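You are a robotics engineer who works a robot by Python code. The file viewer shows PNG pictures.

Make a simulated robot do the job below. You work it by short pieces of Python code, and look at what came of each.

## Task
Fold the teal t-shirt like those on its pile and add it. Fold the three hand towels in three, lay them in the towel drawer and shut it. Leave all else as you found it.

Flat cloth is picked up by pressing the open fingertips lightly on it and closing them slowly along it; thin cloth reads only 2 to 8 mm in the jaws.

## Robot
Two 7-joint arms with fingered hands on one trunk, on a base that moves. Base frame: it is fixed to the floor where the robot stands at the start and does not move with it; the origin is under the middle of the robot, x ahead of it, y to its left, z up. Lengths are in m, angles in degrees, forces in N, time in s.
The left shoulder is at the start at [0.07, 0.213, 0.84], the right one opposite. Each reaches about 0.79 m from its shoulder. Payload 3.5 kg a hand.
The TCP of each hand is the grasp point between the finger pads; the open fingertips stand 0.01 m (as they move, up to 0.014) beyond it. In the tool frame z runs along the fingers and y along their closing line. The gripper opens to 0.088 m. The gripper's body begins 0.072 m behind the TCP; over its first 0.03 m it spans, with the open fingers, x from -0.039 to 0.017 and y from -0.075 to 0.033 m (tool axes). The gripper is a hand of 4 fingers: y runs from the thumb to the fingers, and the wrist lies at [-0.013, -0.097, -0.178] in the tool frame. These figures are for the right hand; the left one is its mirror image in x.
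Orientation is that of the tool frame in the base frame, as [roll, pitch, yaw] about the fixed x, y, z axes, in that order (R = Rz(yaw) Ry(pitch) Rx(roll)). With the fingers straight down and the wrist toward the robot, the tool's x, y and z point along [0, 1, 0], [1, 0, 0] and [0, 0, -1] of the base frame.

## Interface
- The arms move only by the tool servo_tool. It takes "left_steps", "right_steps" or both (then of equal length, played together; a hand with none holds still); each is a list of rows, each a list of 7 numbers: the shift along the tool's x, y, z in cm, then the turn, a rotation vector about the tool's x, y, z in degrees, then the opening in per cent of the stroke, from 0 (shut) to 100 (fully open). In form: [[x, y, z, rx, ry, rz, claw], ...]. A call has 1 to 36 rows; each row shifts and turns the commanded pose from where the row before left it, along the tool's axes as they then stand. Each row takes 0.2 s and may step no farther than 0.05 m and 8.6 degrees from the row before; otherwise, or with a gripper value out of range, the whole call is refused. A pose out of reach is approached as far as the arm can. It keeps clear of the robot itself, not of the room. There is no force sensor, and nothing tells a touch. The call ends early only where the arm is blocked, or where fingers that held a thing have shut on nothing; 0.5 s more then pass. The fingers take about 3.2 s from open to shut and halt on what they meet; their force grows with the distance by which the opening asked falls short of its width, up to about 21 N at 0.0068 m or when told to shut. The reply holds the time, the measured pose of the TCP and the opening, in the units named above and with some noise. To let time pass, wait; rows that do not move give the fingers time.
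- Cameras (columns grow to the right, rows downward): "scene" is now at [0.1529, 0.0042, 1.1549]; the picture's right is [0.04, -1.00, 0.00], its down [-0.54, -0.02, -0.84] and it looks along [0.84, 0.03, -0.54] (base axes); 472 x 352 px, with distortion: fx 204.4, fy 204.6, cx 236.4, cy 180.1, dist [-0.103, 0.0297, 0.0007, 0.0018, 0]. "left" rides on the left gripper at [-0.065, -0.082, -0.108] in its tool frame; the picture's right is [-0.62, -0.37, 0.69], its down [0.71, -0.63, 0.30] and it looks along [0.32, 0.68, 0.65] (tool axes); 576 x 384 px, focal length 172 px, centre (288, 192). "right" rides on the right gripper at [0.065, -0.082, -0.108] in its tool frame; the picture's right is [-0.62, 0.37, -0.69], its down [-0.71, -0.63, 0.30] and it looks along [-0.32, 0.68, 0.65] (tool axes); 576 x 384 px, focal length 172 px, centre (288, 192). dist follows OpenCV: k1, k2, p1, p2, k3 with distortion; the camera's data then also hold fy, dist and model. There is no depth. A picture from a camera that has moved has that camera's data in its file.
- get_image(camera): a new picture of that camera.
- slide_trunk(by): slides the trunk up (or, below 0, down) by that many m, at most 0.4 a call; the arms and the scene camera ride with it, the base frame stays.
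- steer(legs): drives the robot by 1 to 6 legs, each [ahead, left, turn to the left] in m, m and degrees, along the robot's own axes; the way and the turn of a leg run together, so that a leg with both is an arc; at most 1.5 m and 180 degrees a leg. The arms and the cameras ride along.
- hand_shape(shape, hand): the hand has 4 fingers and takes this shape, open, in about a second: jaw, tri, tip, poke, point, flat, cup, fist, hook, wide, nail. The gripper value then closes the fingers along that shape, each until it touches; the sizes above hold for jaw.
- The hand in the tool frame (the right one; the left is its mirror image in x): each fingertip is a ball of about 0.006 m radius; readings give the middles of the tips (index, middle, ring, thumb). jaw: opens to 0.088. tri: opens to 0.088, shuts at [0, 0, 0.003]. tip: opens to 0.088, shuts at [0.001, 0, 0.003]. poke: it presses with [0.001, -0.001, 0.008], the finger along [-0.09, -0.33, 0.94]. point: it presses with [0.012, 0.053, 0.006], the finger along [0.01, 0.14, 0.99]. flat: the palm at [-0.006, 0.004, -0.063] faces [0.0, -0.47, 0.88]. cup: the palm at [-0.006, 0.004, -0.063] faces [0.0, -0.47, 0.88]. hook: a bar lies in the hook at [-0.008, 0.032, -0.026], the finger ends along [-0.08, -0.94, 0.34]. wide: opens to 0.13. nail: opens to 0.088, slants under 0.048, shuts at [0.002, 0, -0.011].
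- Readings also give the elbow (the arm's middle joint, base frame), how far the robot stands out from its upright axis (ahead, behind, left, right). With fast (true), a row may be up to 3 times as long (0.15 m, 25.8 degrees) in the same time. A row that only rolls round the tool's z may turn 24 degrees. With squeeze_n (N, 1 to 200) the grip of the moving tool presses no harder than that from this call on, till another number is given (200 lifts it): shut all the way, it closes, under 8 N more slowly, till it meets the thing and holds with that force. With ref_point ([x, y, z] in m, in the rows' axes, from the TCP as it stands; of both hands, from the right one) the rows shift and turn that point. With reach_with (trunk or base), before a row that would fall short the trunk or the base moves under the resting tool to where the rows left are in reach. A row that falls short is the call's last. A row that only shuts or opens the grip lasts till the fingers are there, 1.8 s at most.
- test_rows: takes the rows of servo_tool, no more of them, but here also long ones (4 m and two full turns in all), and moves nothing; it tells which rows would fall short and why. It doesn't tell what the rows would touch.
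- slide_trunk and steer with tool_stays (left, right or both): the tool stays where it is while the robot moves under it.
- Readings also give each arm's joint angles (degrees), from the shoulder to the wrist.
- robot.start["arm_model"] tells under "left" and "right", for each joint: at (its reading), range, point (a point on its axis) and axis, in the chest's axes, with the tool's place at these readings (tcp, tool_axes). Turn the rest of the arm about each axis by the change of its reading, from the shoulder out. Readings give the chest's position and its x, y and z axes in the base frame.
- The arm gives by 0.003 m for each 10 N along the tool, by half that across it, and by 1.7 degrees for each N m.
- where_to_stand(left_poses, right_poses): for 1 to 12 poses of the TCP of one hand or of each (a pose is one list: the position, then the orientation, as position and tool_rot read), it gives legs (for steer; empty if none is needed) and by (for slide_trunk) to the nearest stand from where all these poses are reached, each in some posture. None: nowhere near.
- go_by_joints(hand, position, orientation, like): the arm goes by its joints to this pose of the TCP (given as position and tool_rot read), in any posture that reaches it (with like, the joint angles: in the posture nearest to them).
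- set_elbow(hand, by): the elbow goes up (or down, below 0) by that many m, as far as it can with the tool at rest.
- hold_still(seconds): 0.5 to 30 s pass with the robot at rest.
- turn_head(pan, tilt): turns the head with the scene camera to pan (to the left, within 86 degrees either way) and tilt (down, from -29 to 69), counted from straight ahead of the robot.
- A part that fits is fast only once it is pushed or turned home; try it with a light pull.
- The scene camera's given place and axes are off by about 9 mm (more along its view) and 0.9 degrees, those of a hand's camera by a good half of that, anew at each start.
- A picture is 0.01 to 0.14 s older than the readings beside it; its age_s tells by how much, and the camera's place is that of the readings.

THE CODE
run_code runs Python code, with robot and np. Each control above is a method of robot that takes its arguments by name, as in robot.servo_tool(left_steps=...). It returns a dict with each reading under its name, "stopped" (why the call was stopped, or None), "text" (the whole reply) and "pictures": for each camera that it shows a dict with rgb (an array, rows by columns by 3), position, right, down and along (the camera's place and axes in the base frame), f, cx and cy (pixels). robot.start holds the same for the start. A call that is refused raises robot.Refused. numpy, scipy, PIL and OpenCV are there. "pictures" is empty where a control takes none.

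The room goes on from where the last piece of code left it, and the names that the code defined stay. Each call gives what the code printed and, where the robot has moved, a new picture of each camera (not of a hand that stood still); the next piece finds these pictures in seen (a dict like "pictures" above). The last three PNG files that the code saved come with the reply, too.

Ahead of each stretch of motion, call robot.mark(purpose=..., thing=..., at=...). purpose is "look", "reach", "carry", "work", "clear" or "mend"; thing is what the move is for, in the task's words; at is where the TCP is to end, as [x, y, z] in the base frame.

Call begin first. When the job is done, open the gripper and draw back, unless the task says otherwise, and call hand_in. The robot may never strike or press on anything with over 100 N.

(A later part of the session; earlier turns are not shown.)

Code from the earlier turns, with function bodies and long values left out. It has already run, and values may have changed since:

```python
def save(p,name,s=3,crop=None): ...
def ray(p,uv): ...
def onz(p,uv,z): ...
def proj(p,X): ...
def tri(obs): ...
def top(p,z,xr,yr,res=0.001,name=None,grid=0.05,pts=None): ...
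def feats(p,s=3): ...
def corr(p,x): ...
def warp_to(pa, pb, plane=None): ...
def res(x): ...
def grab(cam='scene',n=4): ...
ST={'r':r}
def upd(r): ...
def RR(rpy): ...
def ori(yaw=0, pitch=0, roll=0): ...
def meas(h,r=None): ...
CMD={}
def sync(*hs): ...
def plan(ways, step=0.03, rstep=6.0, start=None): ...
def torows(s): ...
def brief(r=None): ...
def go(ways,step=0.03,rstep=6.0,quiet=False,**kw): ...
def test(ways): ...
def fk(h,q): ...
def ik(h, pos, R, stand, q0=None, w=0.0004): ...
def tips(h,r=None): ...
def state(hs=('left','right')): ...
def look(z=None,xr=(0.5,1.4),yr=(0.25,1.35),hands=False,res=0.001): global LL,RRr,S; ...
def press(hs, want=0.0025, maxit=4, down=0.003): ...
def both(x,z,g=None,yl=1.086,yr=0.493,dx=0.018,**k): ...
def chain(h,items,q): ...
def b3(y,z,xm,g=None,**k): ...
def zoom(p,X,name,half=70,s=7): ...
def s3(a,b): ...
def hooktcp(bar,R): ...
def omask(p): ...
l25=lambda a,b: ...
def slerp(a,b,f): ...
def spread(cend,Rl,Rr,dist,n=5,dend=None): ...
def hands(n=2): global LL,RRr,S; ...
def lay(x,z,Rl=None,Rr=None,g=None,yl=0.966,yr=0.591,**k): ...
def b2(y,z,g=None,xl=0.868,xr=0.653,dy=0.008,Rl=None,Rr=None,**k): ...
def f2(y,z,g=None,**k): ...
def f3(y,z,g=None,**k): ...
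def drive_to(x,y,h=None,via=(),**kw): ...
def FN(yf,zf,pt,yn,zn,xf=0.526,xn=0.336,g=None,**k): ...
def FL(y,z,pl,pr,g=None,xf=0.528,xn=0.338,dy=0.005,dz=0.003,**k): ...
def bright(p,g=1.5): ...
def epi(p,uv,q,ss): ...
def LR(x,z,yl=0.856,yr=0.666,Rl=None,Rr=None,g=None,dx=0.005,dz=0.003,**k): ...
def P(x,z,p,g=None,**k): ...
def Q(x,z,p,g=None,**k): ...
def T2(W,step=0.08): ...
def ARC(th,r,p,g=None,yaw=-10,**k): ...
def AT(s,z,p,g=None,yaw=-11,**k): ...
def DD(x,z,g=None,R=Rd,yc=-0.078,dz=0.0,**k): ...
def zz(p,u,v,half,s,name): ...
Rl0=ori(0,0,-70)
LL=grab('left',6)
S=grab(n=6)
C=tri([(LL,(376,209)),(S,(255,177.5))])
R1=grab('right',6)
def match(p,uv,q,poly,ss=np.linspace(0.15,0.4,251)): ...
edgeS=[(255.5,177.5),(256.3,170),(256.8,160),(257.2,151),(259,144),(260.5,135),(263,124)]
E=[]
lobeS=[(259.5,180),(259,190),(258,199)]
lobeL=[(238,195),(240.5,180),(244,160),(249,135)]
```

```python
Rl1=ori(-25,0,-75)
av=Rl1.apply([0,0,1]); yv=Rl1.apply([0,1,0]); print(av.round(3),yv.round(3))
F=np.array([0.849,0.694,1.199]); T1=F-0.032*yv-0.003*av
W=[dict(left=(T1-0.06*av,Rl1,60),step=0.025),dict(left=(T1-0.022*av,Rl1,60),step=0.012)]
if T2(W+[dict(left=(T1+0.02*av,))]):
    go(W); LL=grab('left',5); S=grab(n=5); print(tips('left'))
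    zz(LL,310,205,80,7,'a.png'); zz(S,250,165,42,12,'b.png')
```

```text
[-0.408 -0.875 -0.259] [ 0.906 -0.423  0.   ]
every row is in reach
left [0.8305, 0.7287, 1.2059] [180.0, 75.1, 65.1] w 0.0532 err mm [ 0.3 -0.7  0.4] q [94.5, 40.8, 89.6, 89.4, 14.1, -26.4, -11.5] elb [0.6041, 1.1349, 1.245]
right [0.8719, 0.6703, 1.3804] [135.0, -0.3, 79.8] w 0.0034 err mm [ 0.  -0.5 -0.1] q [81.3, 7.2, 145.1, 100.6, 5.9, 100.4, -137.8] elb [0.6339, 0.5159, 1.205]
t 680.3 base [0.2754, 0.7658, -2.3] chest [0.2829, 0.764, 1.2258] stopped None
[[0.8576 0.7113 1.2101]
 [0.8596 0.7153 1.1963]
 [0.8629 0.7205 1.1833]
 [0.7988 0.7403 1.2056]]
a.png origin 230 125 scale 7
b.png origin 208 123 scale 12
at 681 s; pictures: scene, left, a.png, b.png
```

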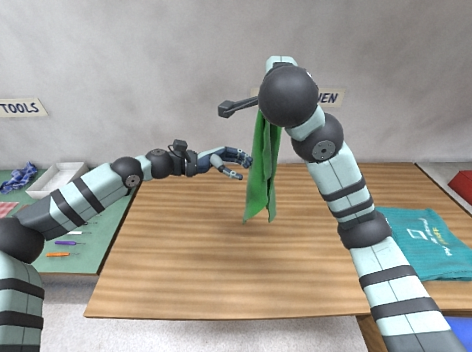

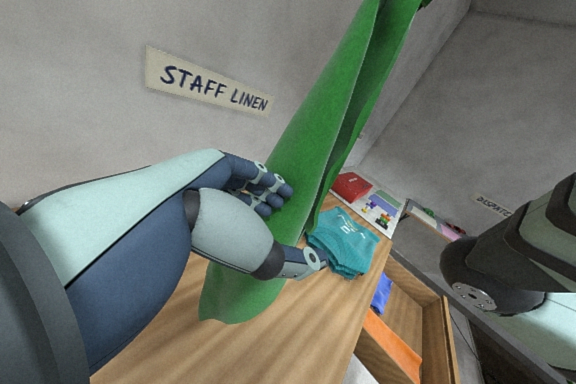

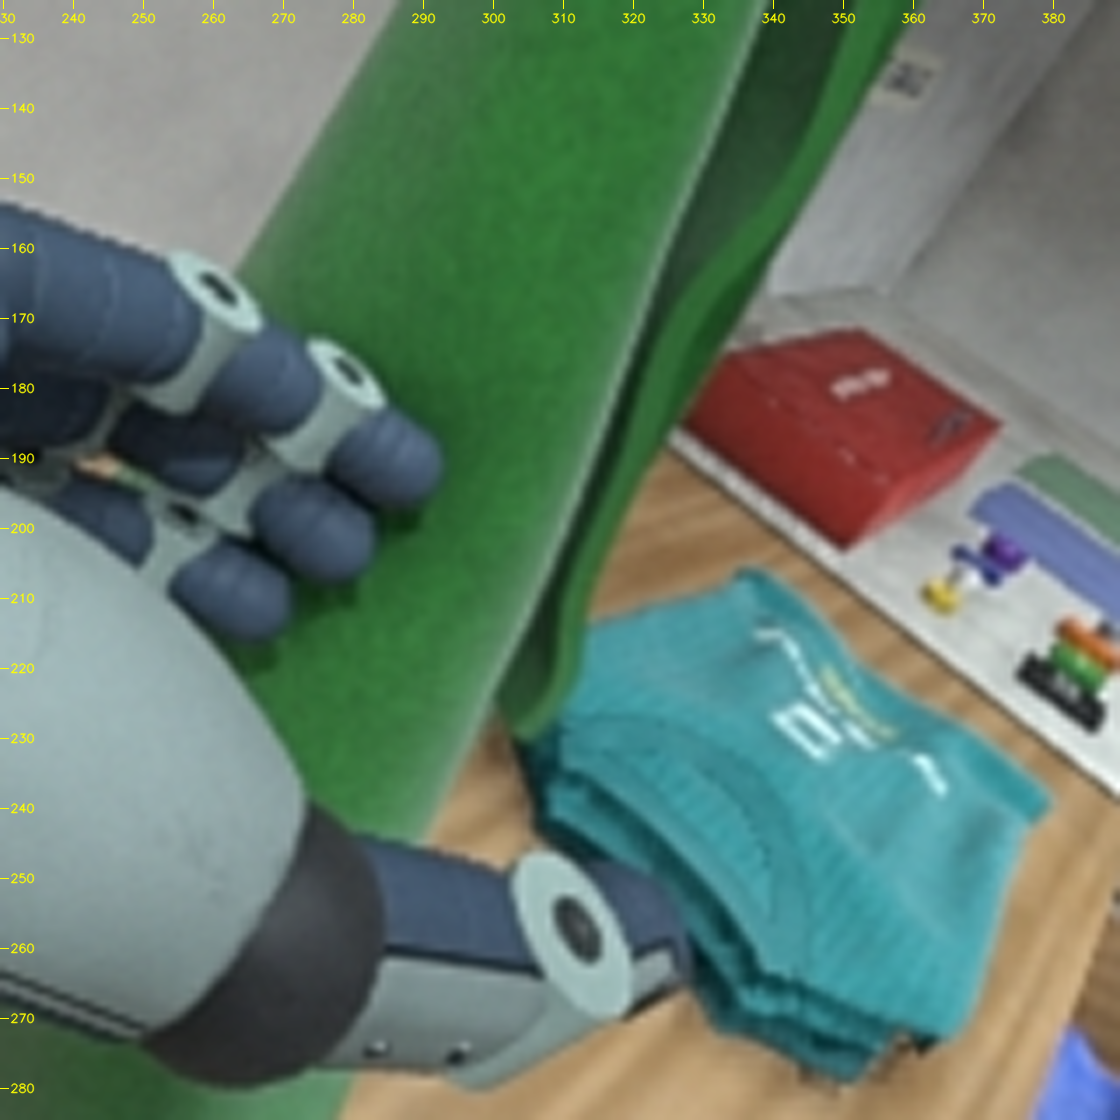

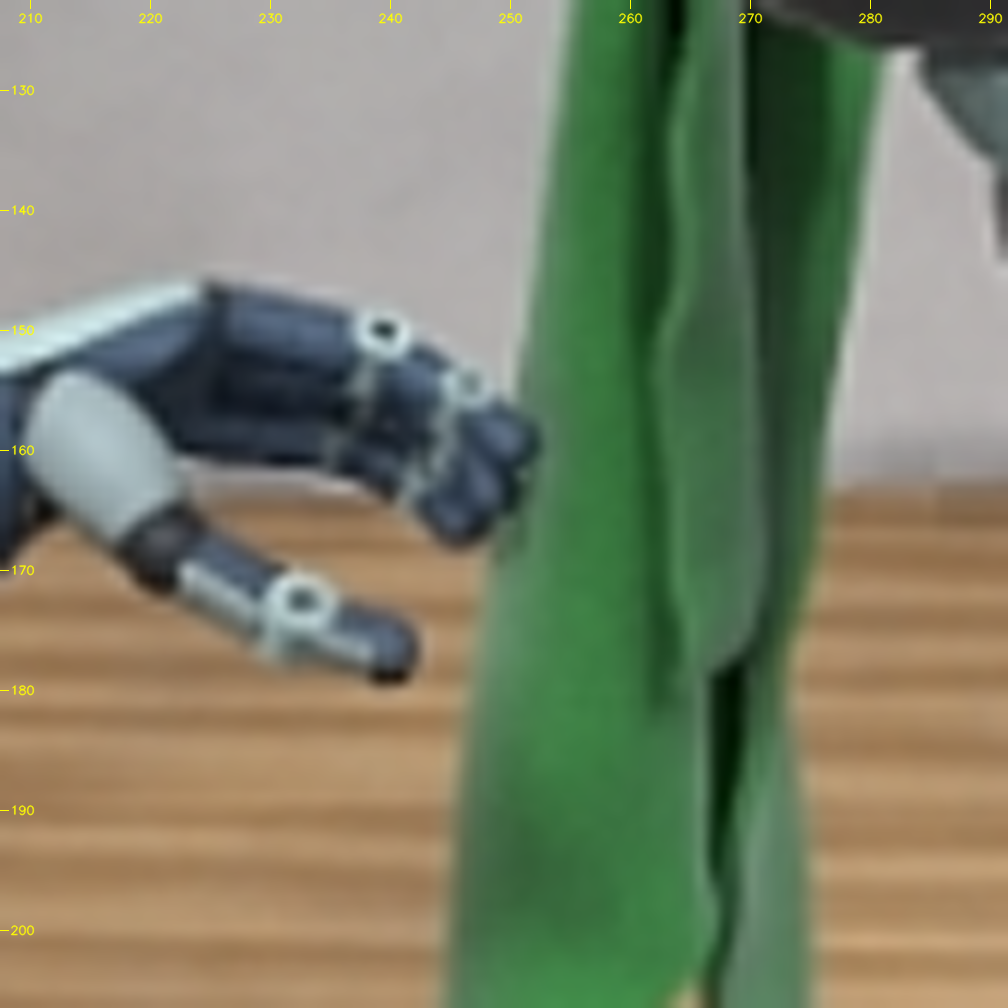

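```python
Rl2=ori(6,0,-82)
av=Rl2.apply([0,0,1]); yv=Rl2.apply([0,1,0])
def TF(F,half=0.0325): return np.array(F)-half*yv-0.003*av
W=[dict(left=(CMD['left'][0]+[-0.004,0.008,0],slerp(Rl1,Rl2,0.3),60),n=3),dict(left=(TF([0.843,0.722,1.205]),Rl2,60),n=6)]
if T2(W+[dict(left=(TF([0.835,0.67,1.2]),))]):
    go(W); LL=grab('left',4); S=grab(n=4); print(tips('left'))
    zz(LL,310,205,80,7,'a.png'); zz(S,250,165,42,12,'b.png')
```

```text
every row is in reach
left [0.8111, 0.7215, 1.2061] [178.5, 82.1, 94.4] w 0.0532 err mm [ 0.7 -0.1  0.7] q [88.6, 47.4, 92.5, 119.5, 8.5, 27.3, -2.1] elb [0.5842, 1.1621, 1.221]
right [0.872, 0.6701, 1.3804] [135.1, -0.3, 79.8] w 0.0034 err mm [ 0.1 -0.7 -0.1] q [81.3, 7.1, 145.1, 100.5, 5.9, 100.4, -137.8] elb [0.6338, 0.517, 1.2048]
t 685.7 base [0.2754, 0.7658, -2.3] chest [0.2826, 0.764, 1.2255] stopped None
[[0.8432 0.721  1.2109]
 [0.8432 0.7237 1.1967]
 [0.8435 0.7283 1.1831]
 [0.7779 0.7152 1.206 ]]
a.png origin 230 125 scale 7
b.png origin 208 123 scale 12
at 686 s; pictures: scene, left, a.png, b.png
```

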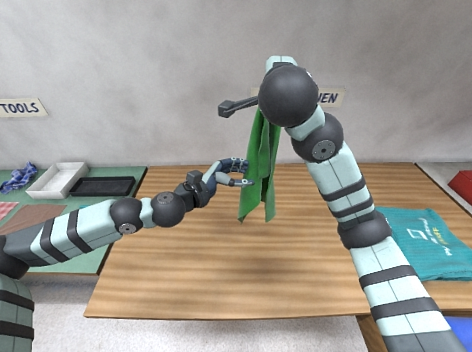

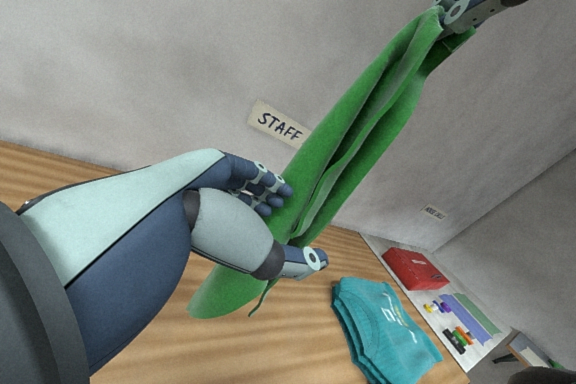

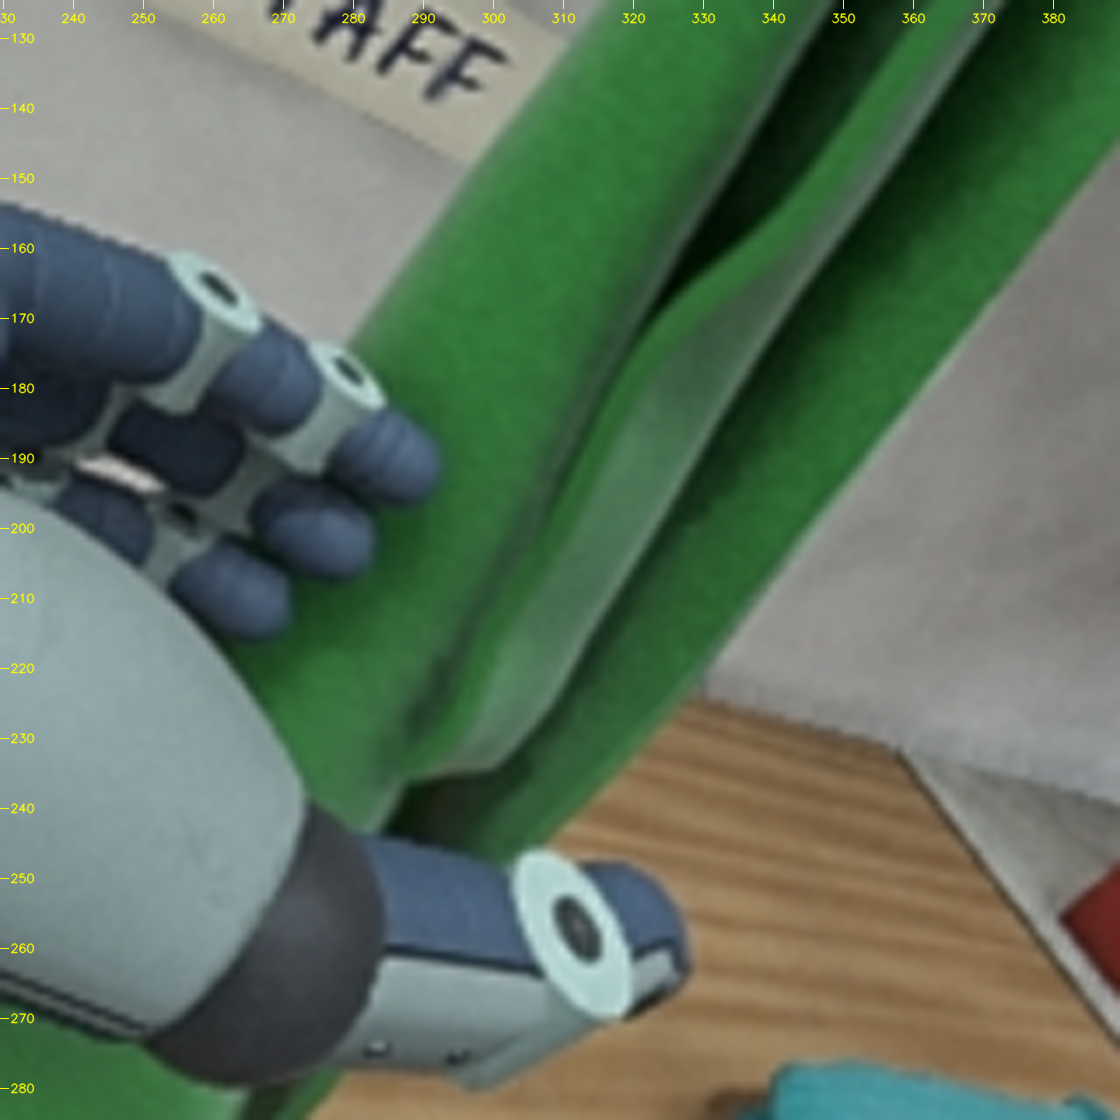

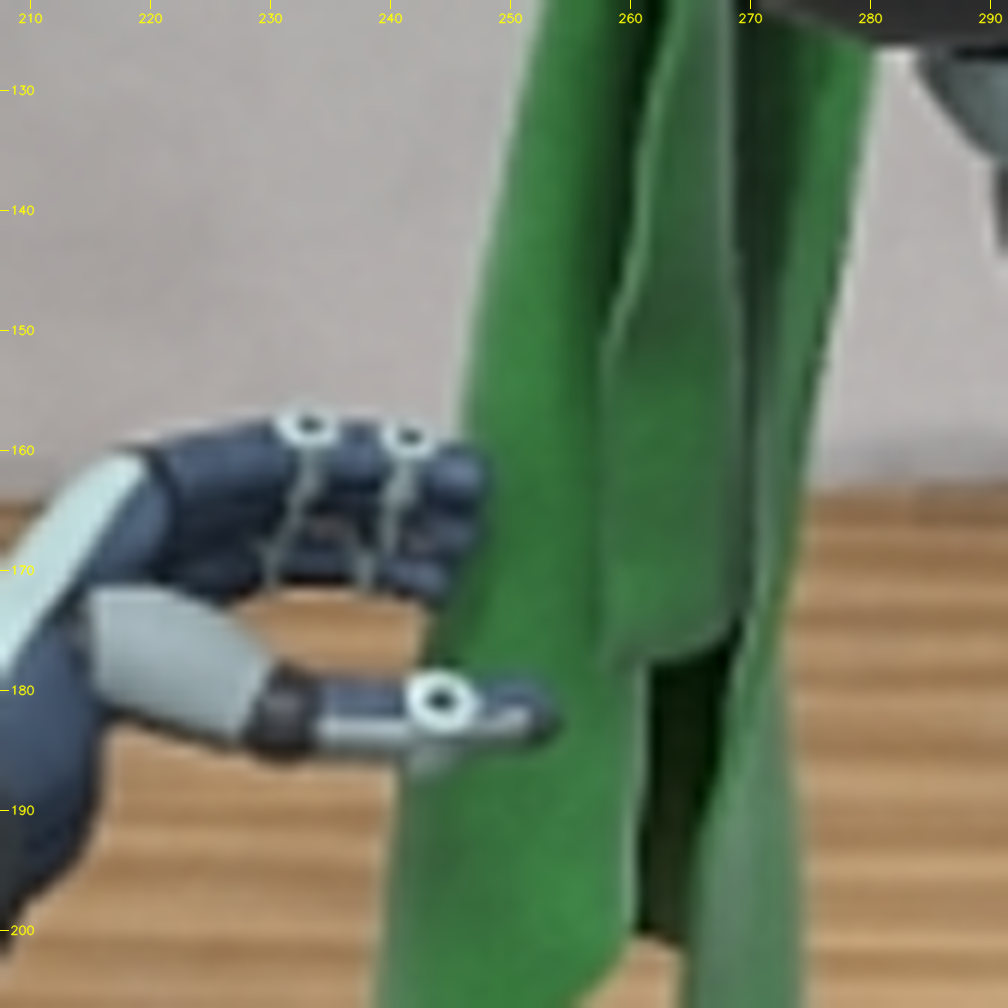

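```python
edgeS=[(257.5,177.5),(257.7,170),(257.8,160),(258.2,151),(260,144),(261,135),(263,124)]
for uv in [(287,233),(295,226),(299,215),(308,200),(318,178),(340,158),(360,133)]:
    X,d=match(LL,uv,S,edgeS,ss=np.linspace(0.1,0.3,401)); print(uv,X.round(4),round(d,1))
print('index',tri([(LL,(286,190)),(S,(246,162))]),'middle',tri([(LL,(276.5,201.5)),(S,(245.3,166.5))]),'thumb',tri([(LL,(320,257)),(S,(251.5,182))]))
print(proj(LL,tips('left')).round(1),proj(S,tips('left')).round(1))
```

```text
(287, 233) [0.8459 0.6879 1.1618] 0.1
(295, 226) [0.8414 0.6892 1.1792] 0.1
(299, 215) [0.8476 0.689  1.1912] 0.1
(308, 200) [0.8504 0.6896 1.2122] 0.1
(318, 178) [0.8619 0.6872 1.2364] 0.0
(340, 158) [0.8551 0.6857 1.2676] 0.1
(360, 133) [0.8565 0.6836 1.2965] 0.1
index (array([0.8464, 0.7214, 1.2127]), [0.0044, 0.0044]) middle (array([0.8494, 0.722 , 1.1952]), [0.0036, 0.0036]) thumb (array([0.7765, 0.7123, 1.2072]), [0.0033, 0.0033])
[[286.4 197.8]
 [277.  207.6]
 [266.7 215.8]
 [314.2 260.5]] [[245.7 161.7]
 [244.5 166.2]
 [242.7 170.3]
 [250.4 180.6]]
at 686 s; pictures: none, as the robot has not moved
```

```python
Rl3=ori(6,0,-102)
av=Rl3.apply([0,0,1]); yv=Rl3.apply([0,1,0])
W=[dict(left=(CMD['left'][0]+[-0.003,0.008,0.01],slerp(Rl2,Rl3,0.15),60),n=2),dict(left=(TF([0.853,0.722,1.28]),slerp(Rl2,Rl3,0.85),60),step=0.02),dict(left=(TF([0.859,0.708,1.303]),Rl3,60),step=0.01)]
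if T2(W+[dict(left=(TF([0.856,0.672,1.30]),))]):
    go(W); LL=grab('left',4); S=grab(n=4); R1=grab('right',4); print(tips('left'))
    zz(LL,310,195,80,7,'a.png'); zz(S,255,135,42,12,'b.png'); zz(R1,190,280,100,5,'c.png')
```

```text
every row is in reach
left [0.8269, 0.7074, 1.3032] [-0.9, 78.1, -85.0] w 0.0532 err mm [ 0.5 -0.1  0.8] q [85.6, 41.8, 99.4, 114.2, -3.7, 27.4, 1.9] elb [0.601, 1.1401, 1.215]
right [0.8722, 0.6696, 1.3803] [135.1, -0.3, 79.8] w 0.0034 err mm [ 0.3 -1.2 -0.2] q [81.0, 7.4, 144.8, 100.9, 5.8, 100.3, -137.5] elb [0.634, 0.5151, 1.2059]
t 689.6 base [0.2754, 0.7658, -2.3] chest [0.2827, 0.7636, 1.2285] stopped None
[[0.8589 0.7087 1.3088]
 [0.8592 0.7064 1.2945]
 [0.8599 0.7061 1.2802]
 [0.7937 0.7013 1.3043]]
a.png origin 230 115 scale 7
b.png origin 213 93 scale 12
c.png origin 90 180 scale 5
at 690 s; pictures: scene, left, a.png, b.png, c.png
```

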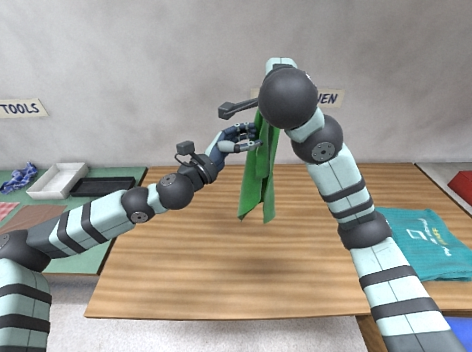

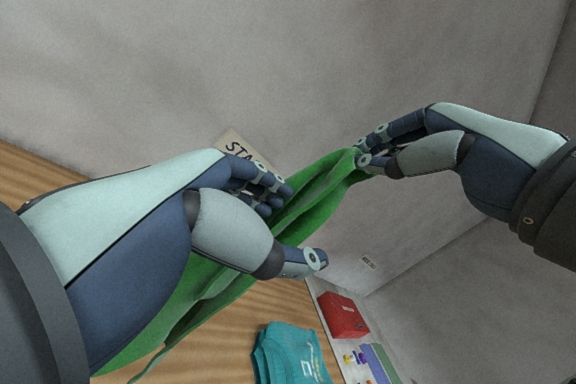

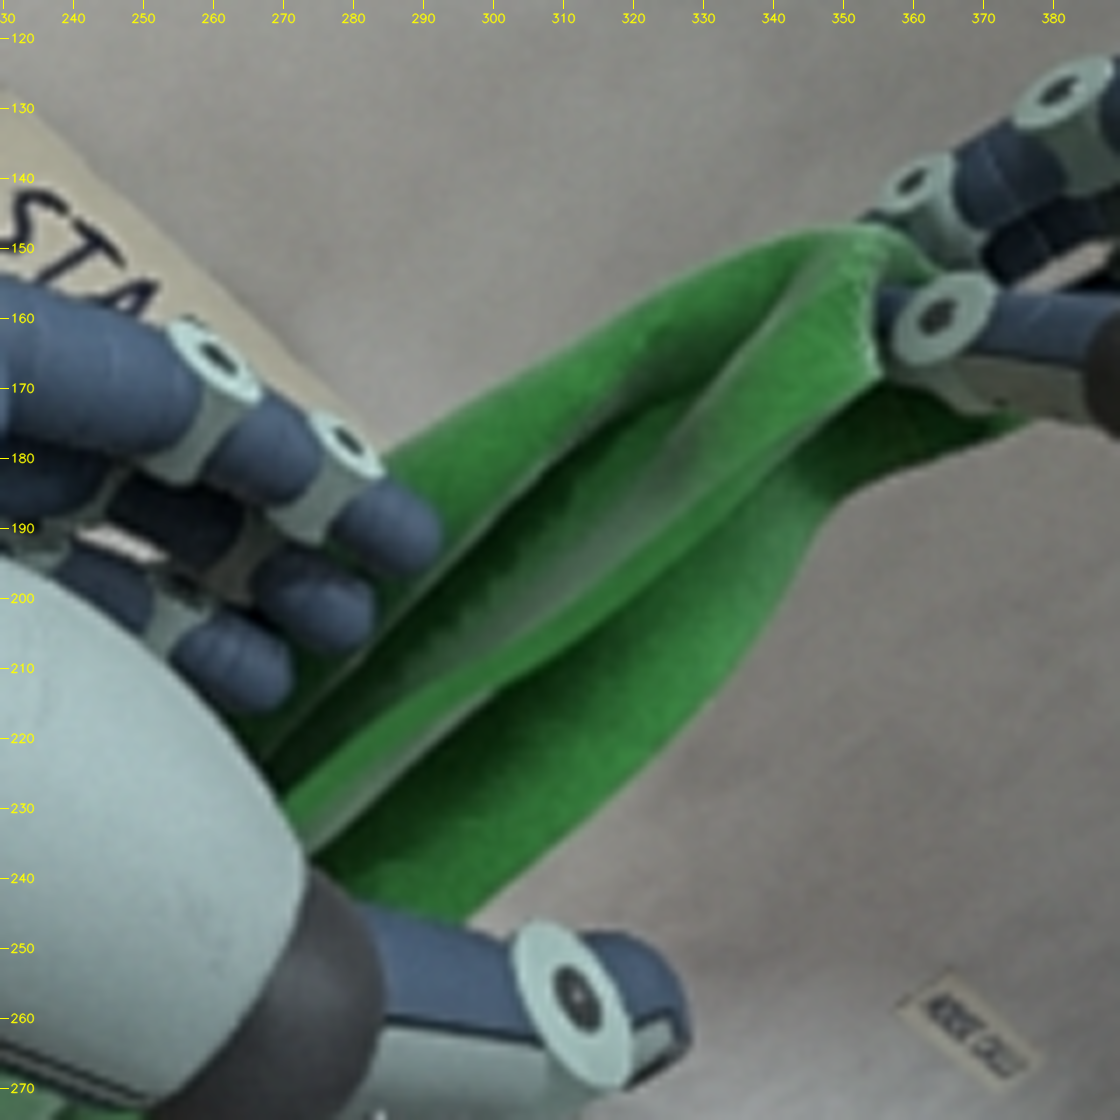

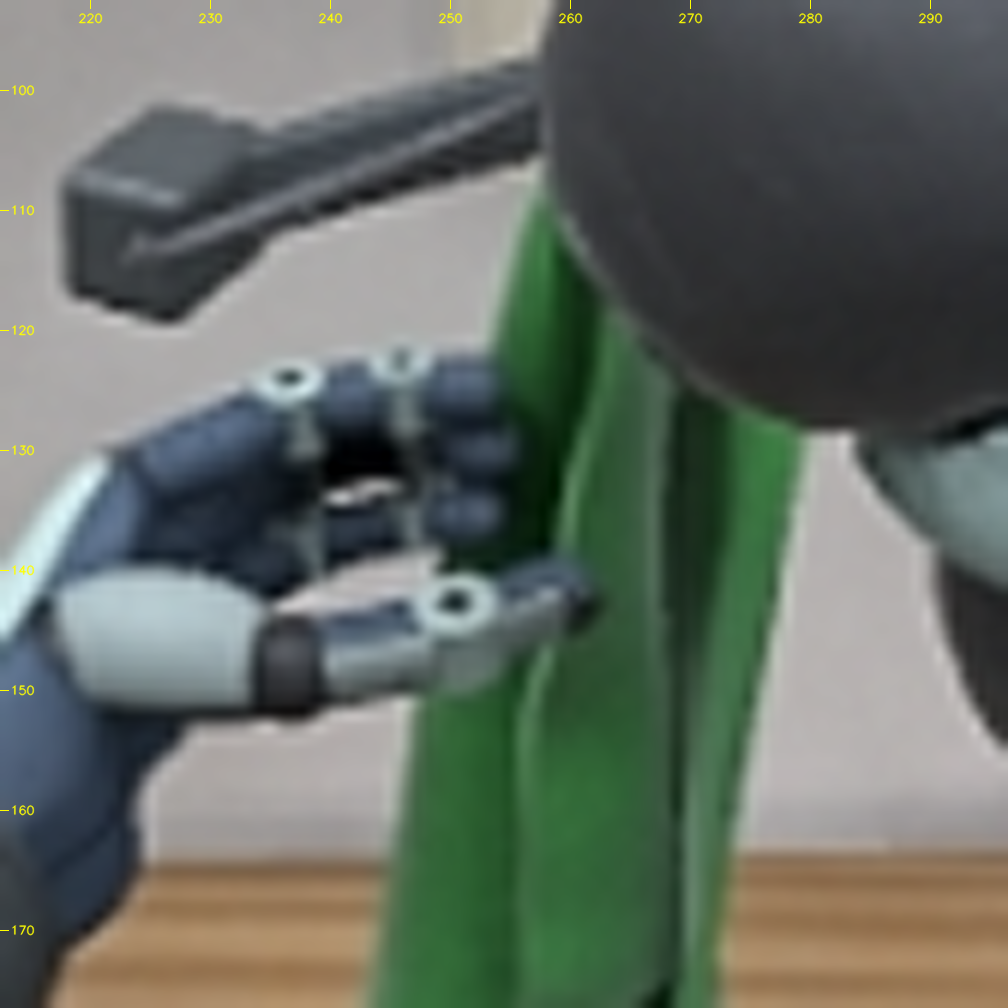

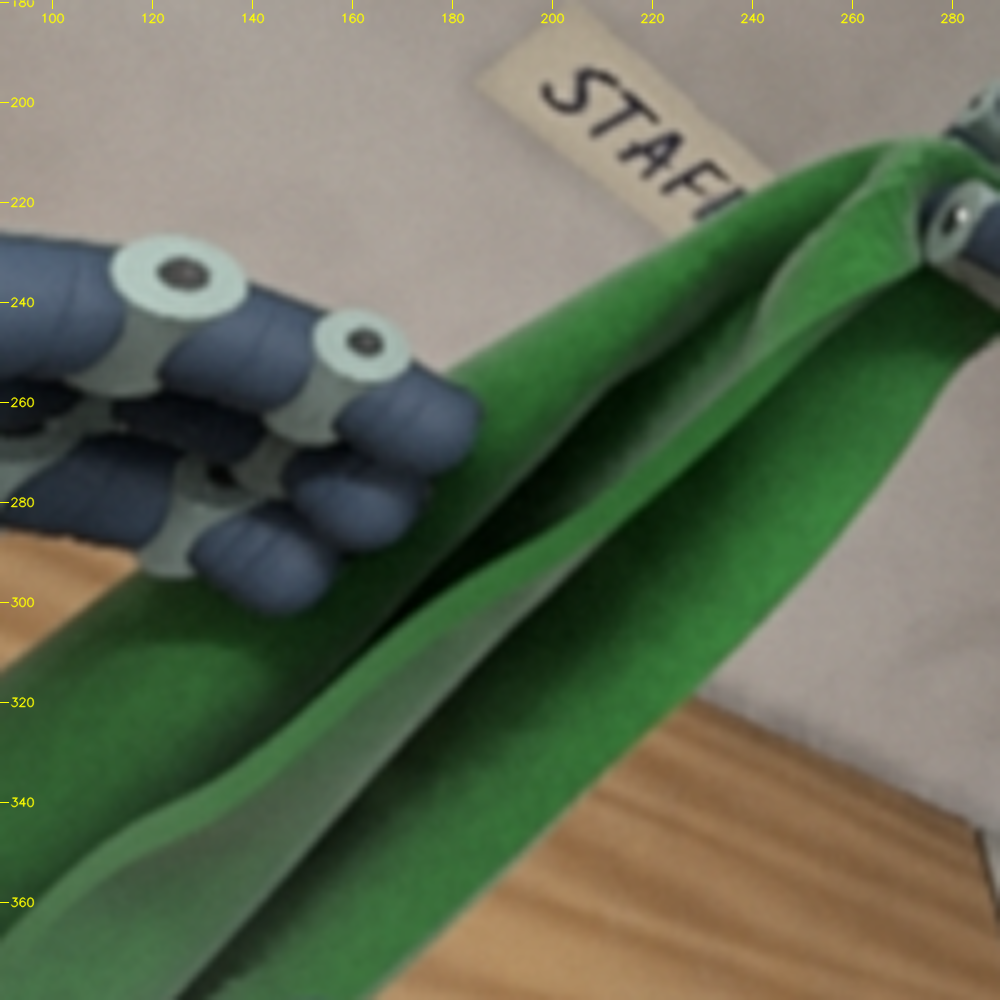

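```python
edgeS=[(256.3,152),(258.5,143),(259.7,135),(261.5,127),(263,120)]
for uv in [(272,229),(285,217),(300,209),(315,199),(330,187)]:
    X,d=match(LL,uv,S,edgeS,ss=np.linspace(0.1,0.3,401)); print(uv,X.round(4),round(d,1))
print('index',tri([(LL,(286,190)),(S,(252,124.3))]),'middle',tri([(LL,(276.5,201.5)),(S,(253,130))]),'ring',tri([(LL,(265,210)),(S,(252,135))]))
```

```text
(272, 229) [0.8561 0.689  1.272 ] 0.1
(285, 217) [0.8608 0.686  1.2903] 0.1
(300, 209) [0.8579 0.684  1.3091] 0.1
(315, 199) [0.8528 0.687  1.329 ] 3.7
(330, 187) [0.8438 0.6968 1.3479] 11.0
index (array([0.8648, 0.7081, 1.3091]), [0.0042, 0.0042]) middle (array([0.8658, 0.7044, 1.2932]), [0.0036, 0.0036]) ring (array([0.867 , 0.7056, 1.2783]), [0.0025, 0.0025])
at 690 s; pictures: none, as the robot has not moved
```

```python
go([dict(left=(TF([0.8625,0.69,1.304]),),step=0.007),dict(left=(TF([0.860,0.672,1.304]),),step=0.007)],quiet=True)
LL=grab('left',4); S=grab(n=4); R1=grab('right',4); print(tips('left'))
zz(LL,310,195,80,7,'a.png'); zz(S,255,145,42,12,'b.png'); zz(R1,190,280,100,5,'c.png');
```

```text
[[0.8597 0.6723 1.3097]
 [0.86   0.67   1.2954]
 [0.8607 0.6697 1.2811]
 [0.7945 0.6649 1.3052]]
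a.png origin 230 115 scale 7
b.png origin 213 103 scale 12
c.png origin 90 180 scale 5
at 694 s; pictures: scene, left, a.png, b.png, c.png
```

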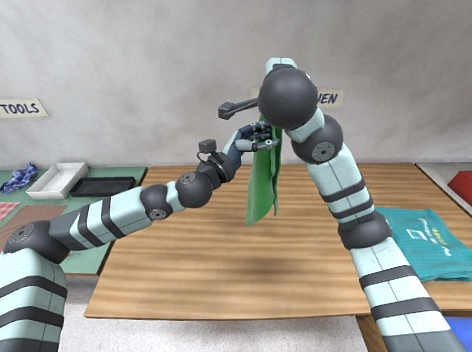

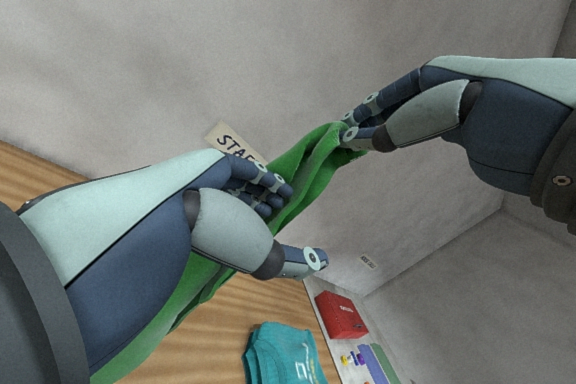

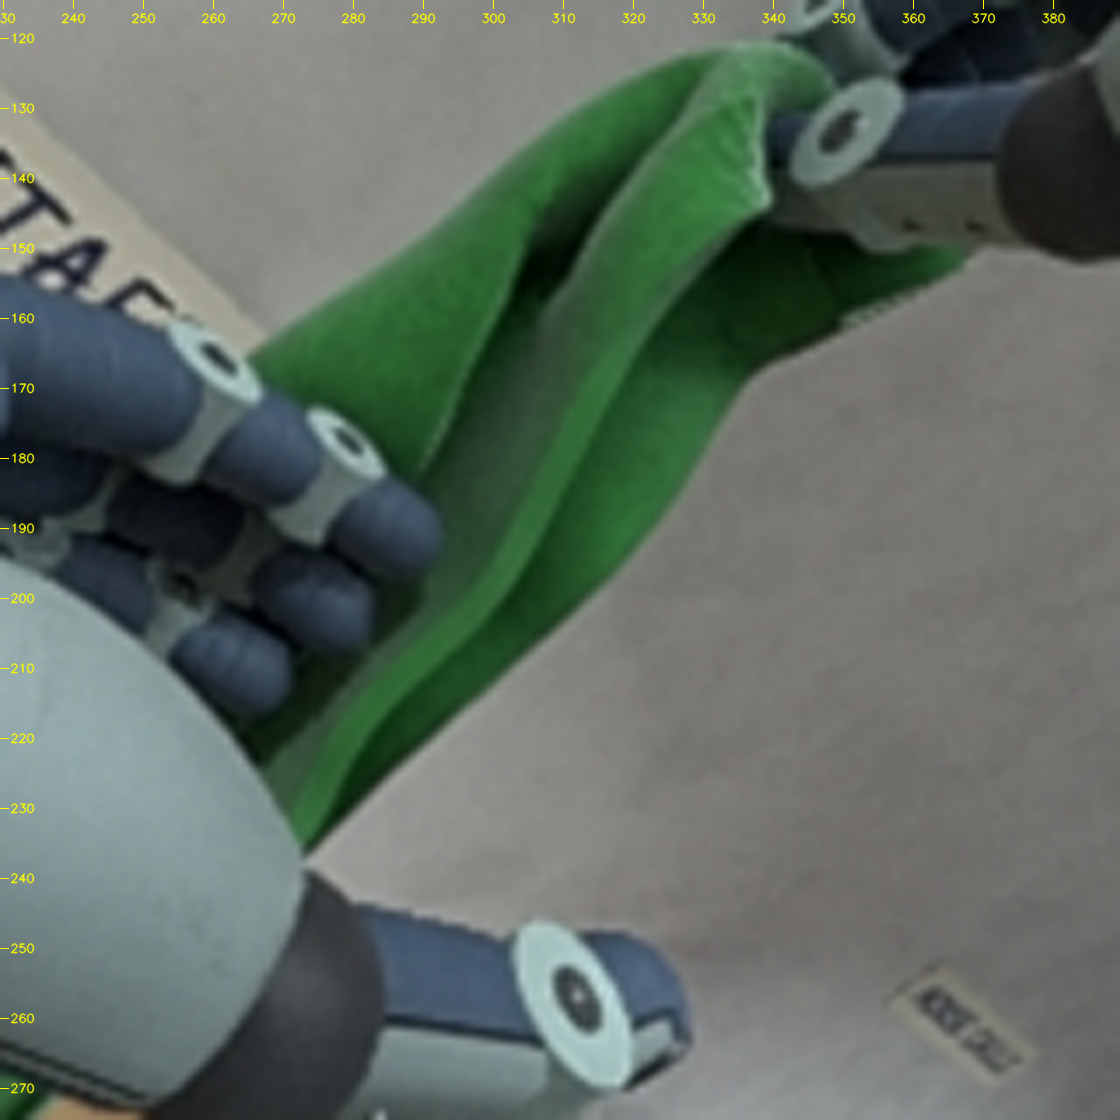

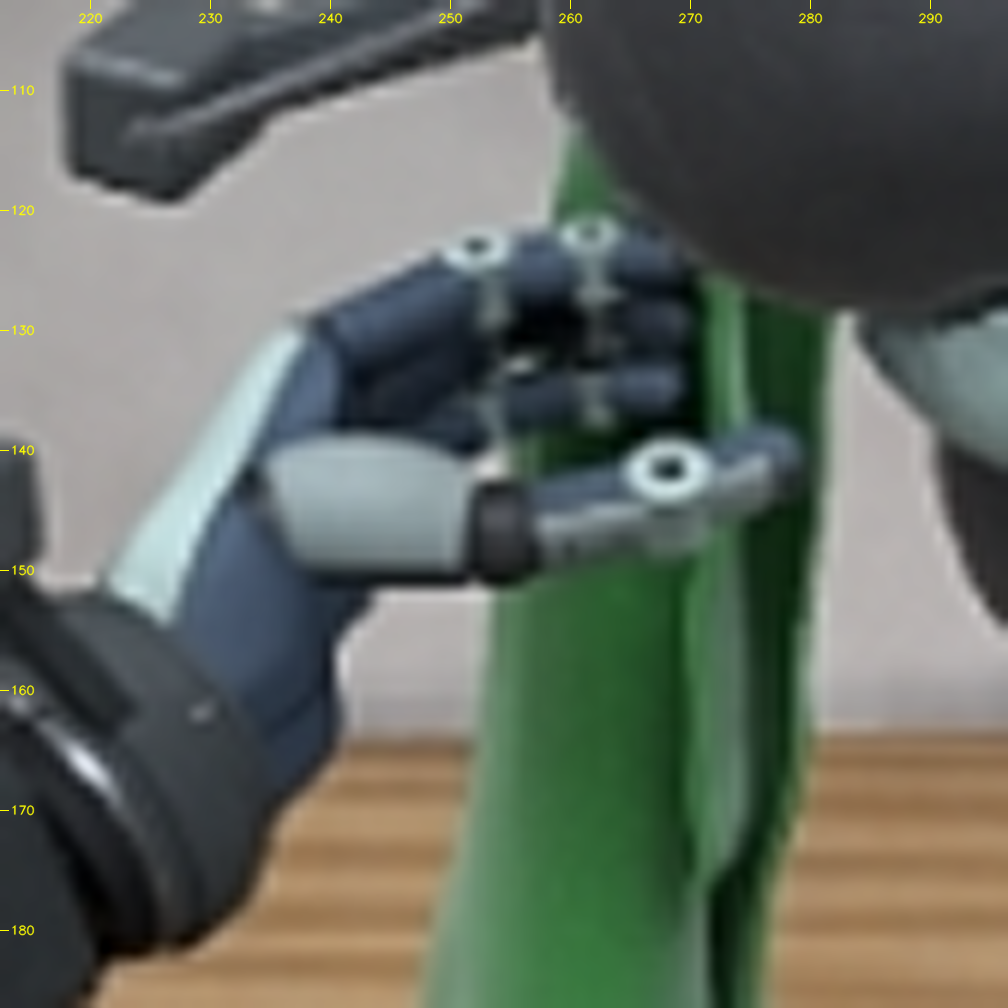

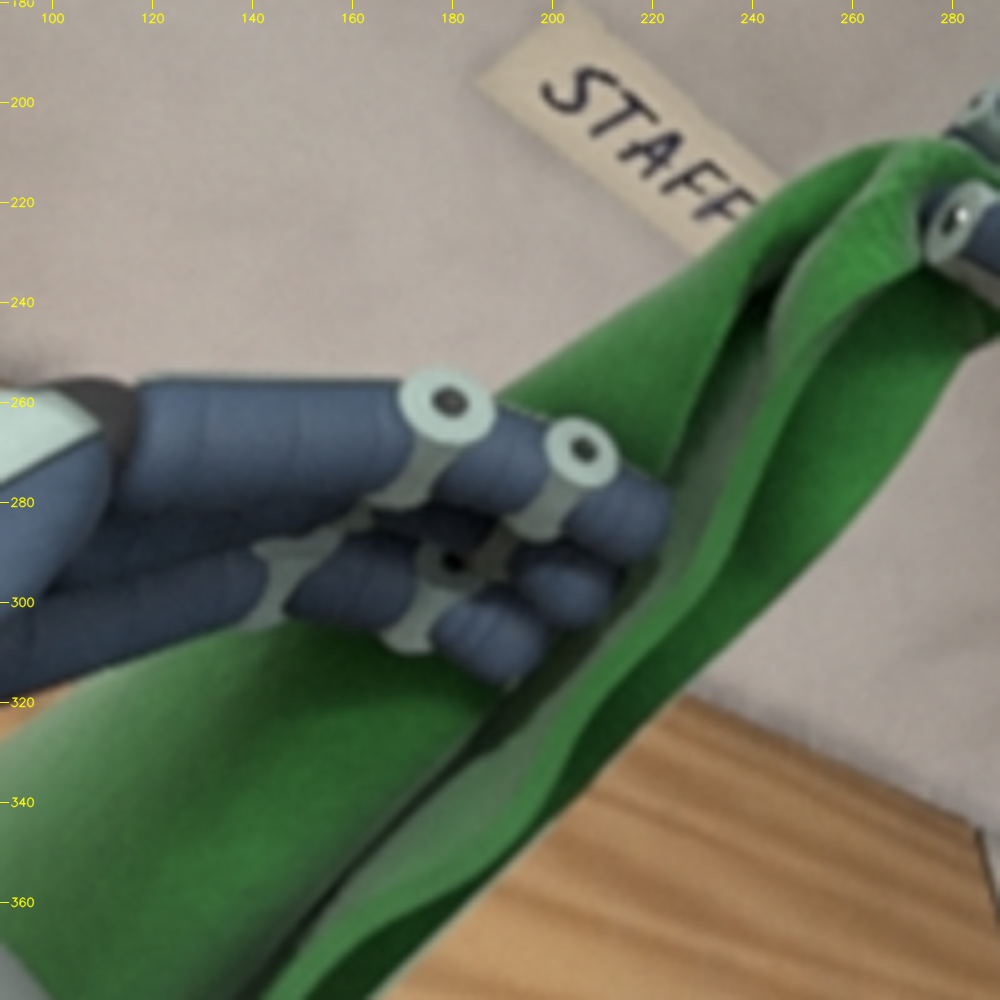

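```python
def FT(F,R,g=60,half=None):
    half=0.0062+0.044*g/100 if half is None else half
    return (np.array(F)-half*R.apply([0,1,0])-0.003*R.apply([0,0,1]),R,g)
W=[dict(left=FT([0.856,0.670,1.26],ori(14,0,-96)),step=0.012),dict(left=FT([0.849,0.667,1.22],ori(22,0,-90)),step=0.012),dict(left=FT([0.843,0.664,1.195],ori(28,0,-86)),step=0.01)]
if T2(W):
    go(W); LL=grab('left',4); S=grab(n=4); print(tips('left'))
    zz(LL,310,205,80,7,'a.png'); zz(S,262,165,42,12,'b.png')
```

```text
every row is in reach
left [0.8124, 0.6509, 1.1966] [177.1, 86.1, 115.0] w 0.0532 err mm [-0.4 -0.4  1.4] q [85.8, 24.1, 85.7, 117.7, -12.7, 70.5, -13.3] elb [0.64, 1.0571, 1.202]
right [0.8719, 0.6692, 1.3802] [135.1, -0.3, 79.8] w 0.0034 err mm [ 0.  -1.6 -0.3] q [81.4, 7.1, 145.1, 100.4, 5.9, 100.4, -137.8] elb [0.6339, 0.5169, 1.2051]
t 698.6 base [0.2754, 0.7658, -2.3] chest [0.2825, 0.7632, 1.225] stopped None
[[0.8422 0.6628 1.2017]
 [0.8416 0.6644 1.1873]
 [0.8406 0.6679 1.1734]
 [0.7839 0.6326 1.1967]]
a.png origin 230 125 scale 7
b.png origin 220 123 scale 12
at 699 s; pictures: scene, left, a.png, b.png
```

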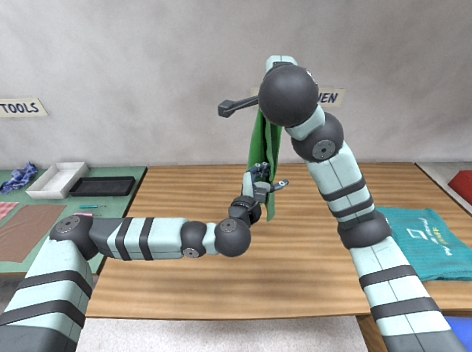

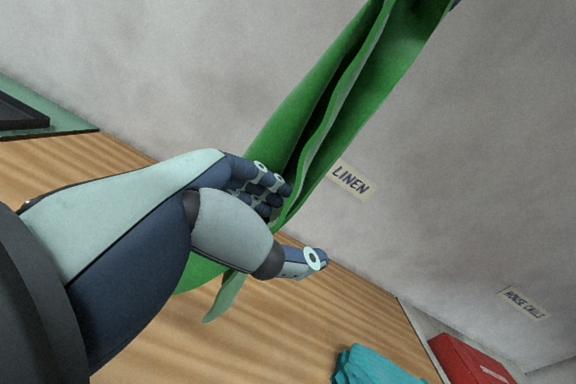

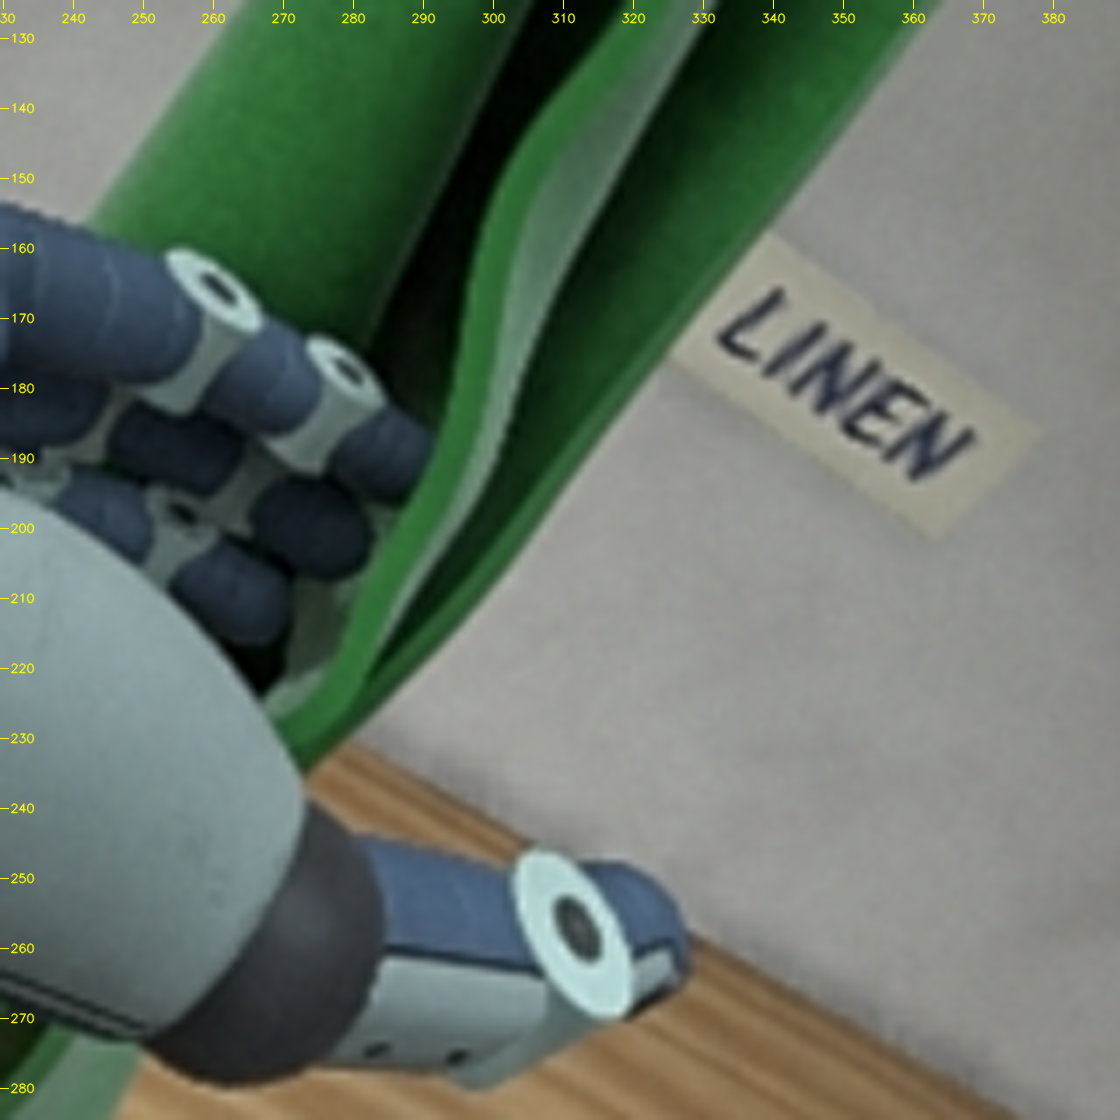

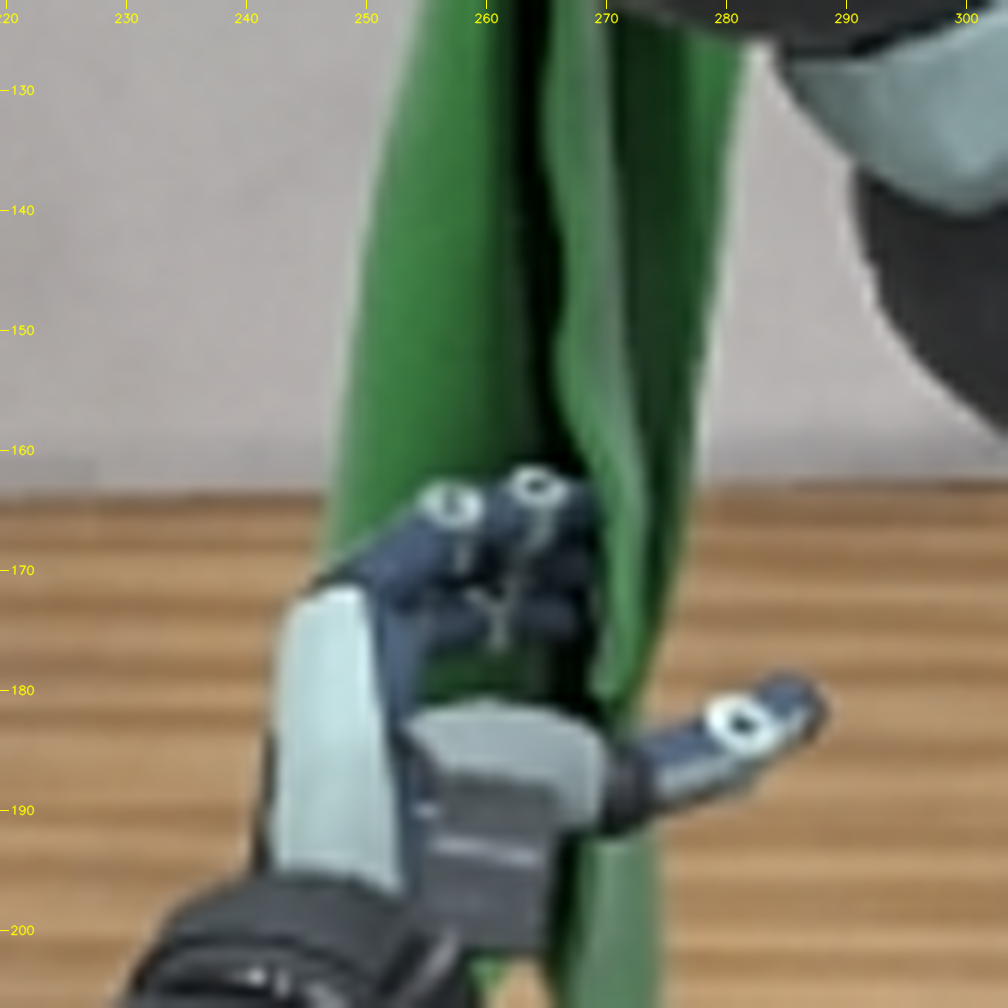

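```python
Rl4=ori(42,0,-84)
W=[dict(left=FT([0.839,0.666,1.189],Rl4,50),n=4),dict(left=FT([0.838,0.666,1.187],Rl4,20),n=6),dict(left=(None,None,20),n=1)]
if T2(W):
    go(W); LL=grab('left',4); S=grab(n=4); print(tips('left'))
    zz(LL,300,205,60,9,'a.png'); zz(S,262,165,42,12,'b.png')
```

```text
every row is in reach
left [0.8256, 0.6585, 1.1883] [-179.1, 84.1, 133.0] w 0.0154 err mm [0.7 0.3 1. ] q [87.8, 16.5, 83.3, 113.6, -13.7, 88.4, -11.5] elb [0.649, 1.0192, 1.211]
right [0.8719, 0.6691, 1.3802] [135.1, -0.3, 79.8] w 0.0034 err mm [ 0.  -1.7 -0.3] q [81.4, 7.1, 145.1, 100.4, 5.9, 100.4, -137.8] elb [0.6339, 0.5169, 1.2051]
t 703.8 base [0.2754, 0.7658, -2.3] chest [0.2825, 0.763, 1.225] stopped None
[[0.8402 0.6651 1.193 ]
 [0.8392 0.6671 1.1784]
 [0.835  0.6709 1.1654]
 [0.8165 0.6451 1.1884]]
a.png origin 240 145 scale 9
b.png origin 220 123 scale 12
at 704 s; pictures: scene, left, a.png, b.png
```

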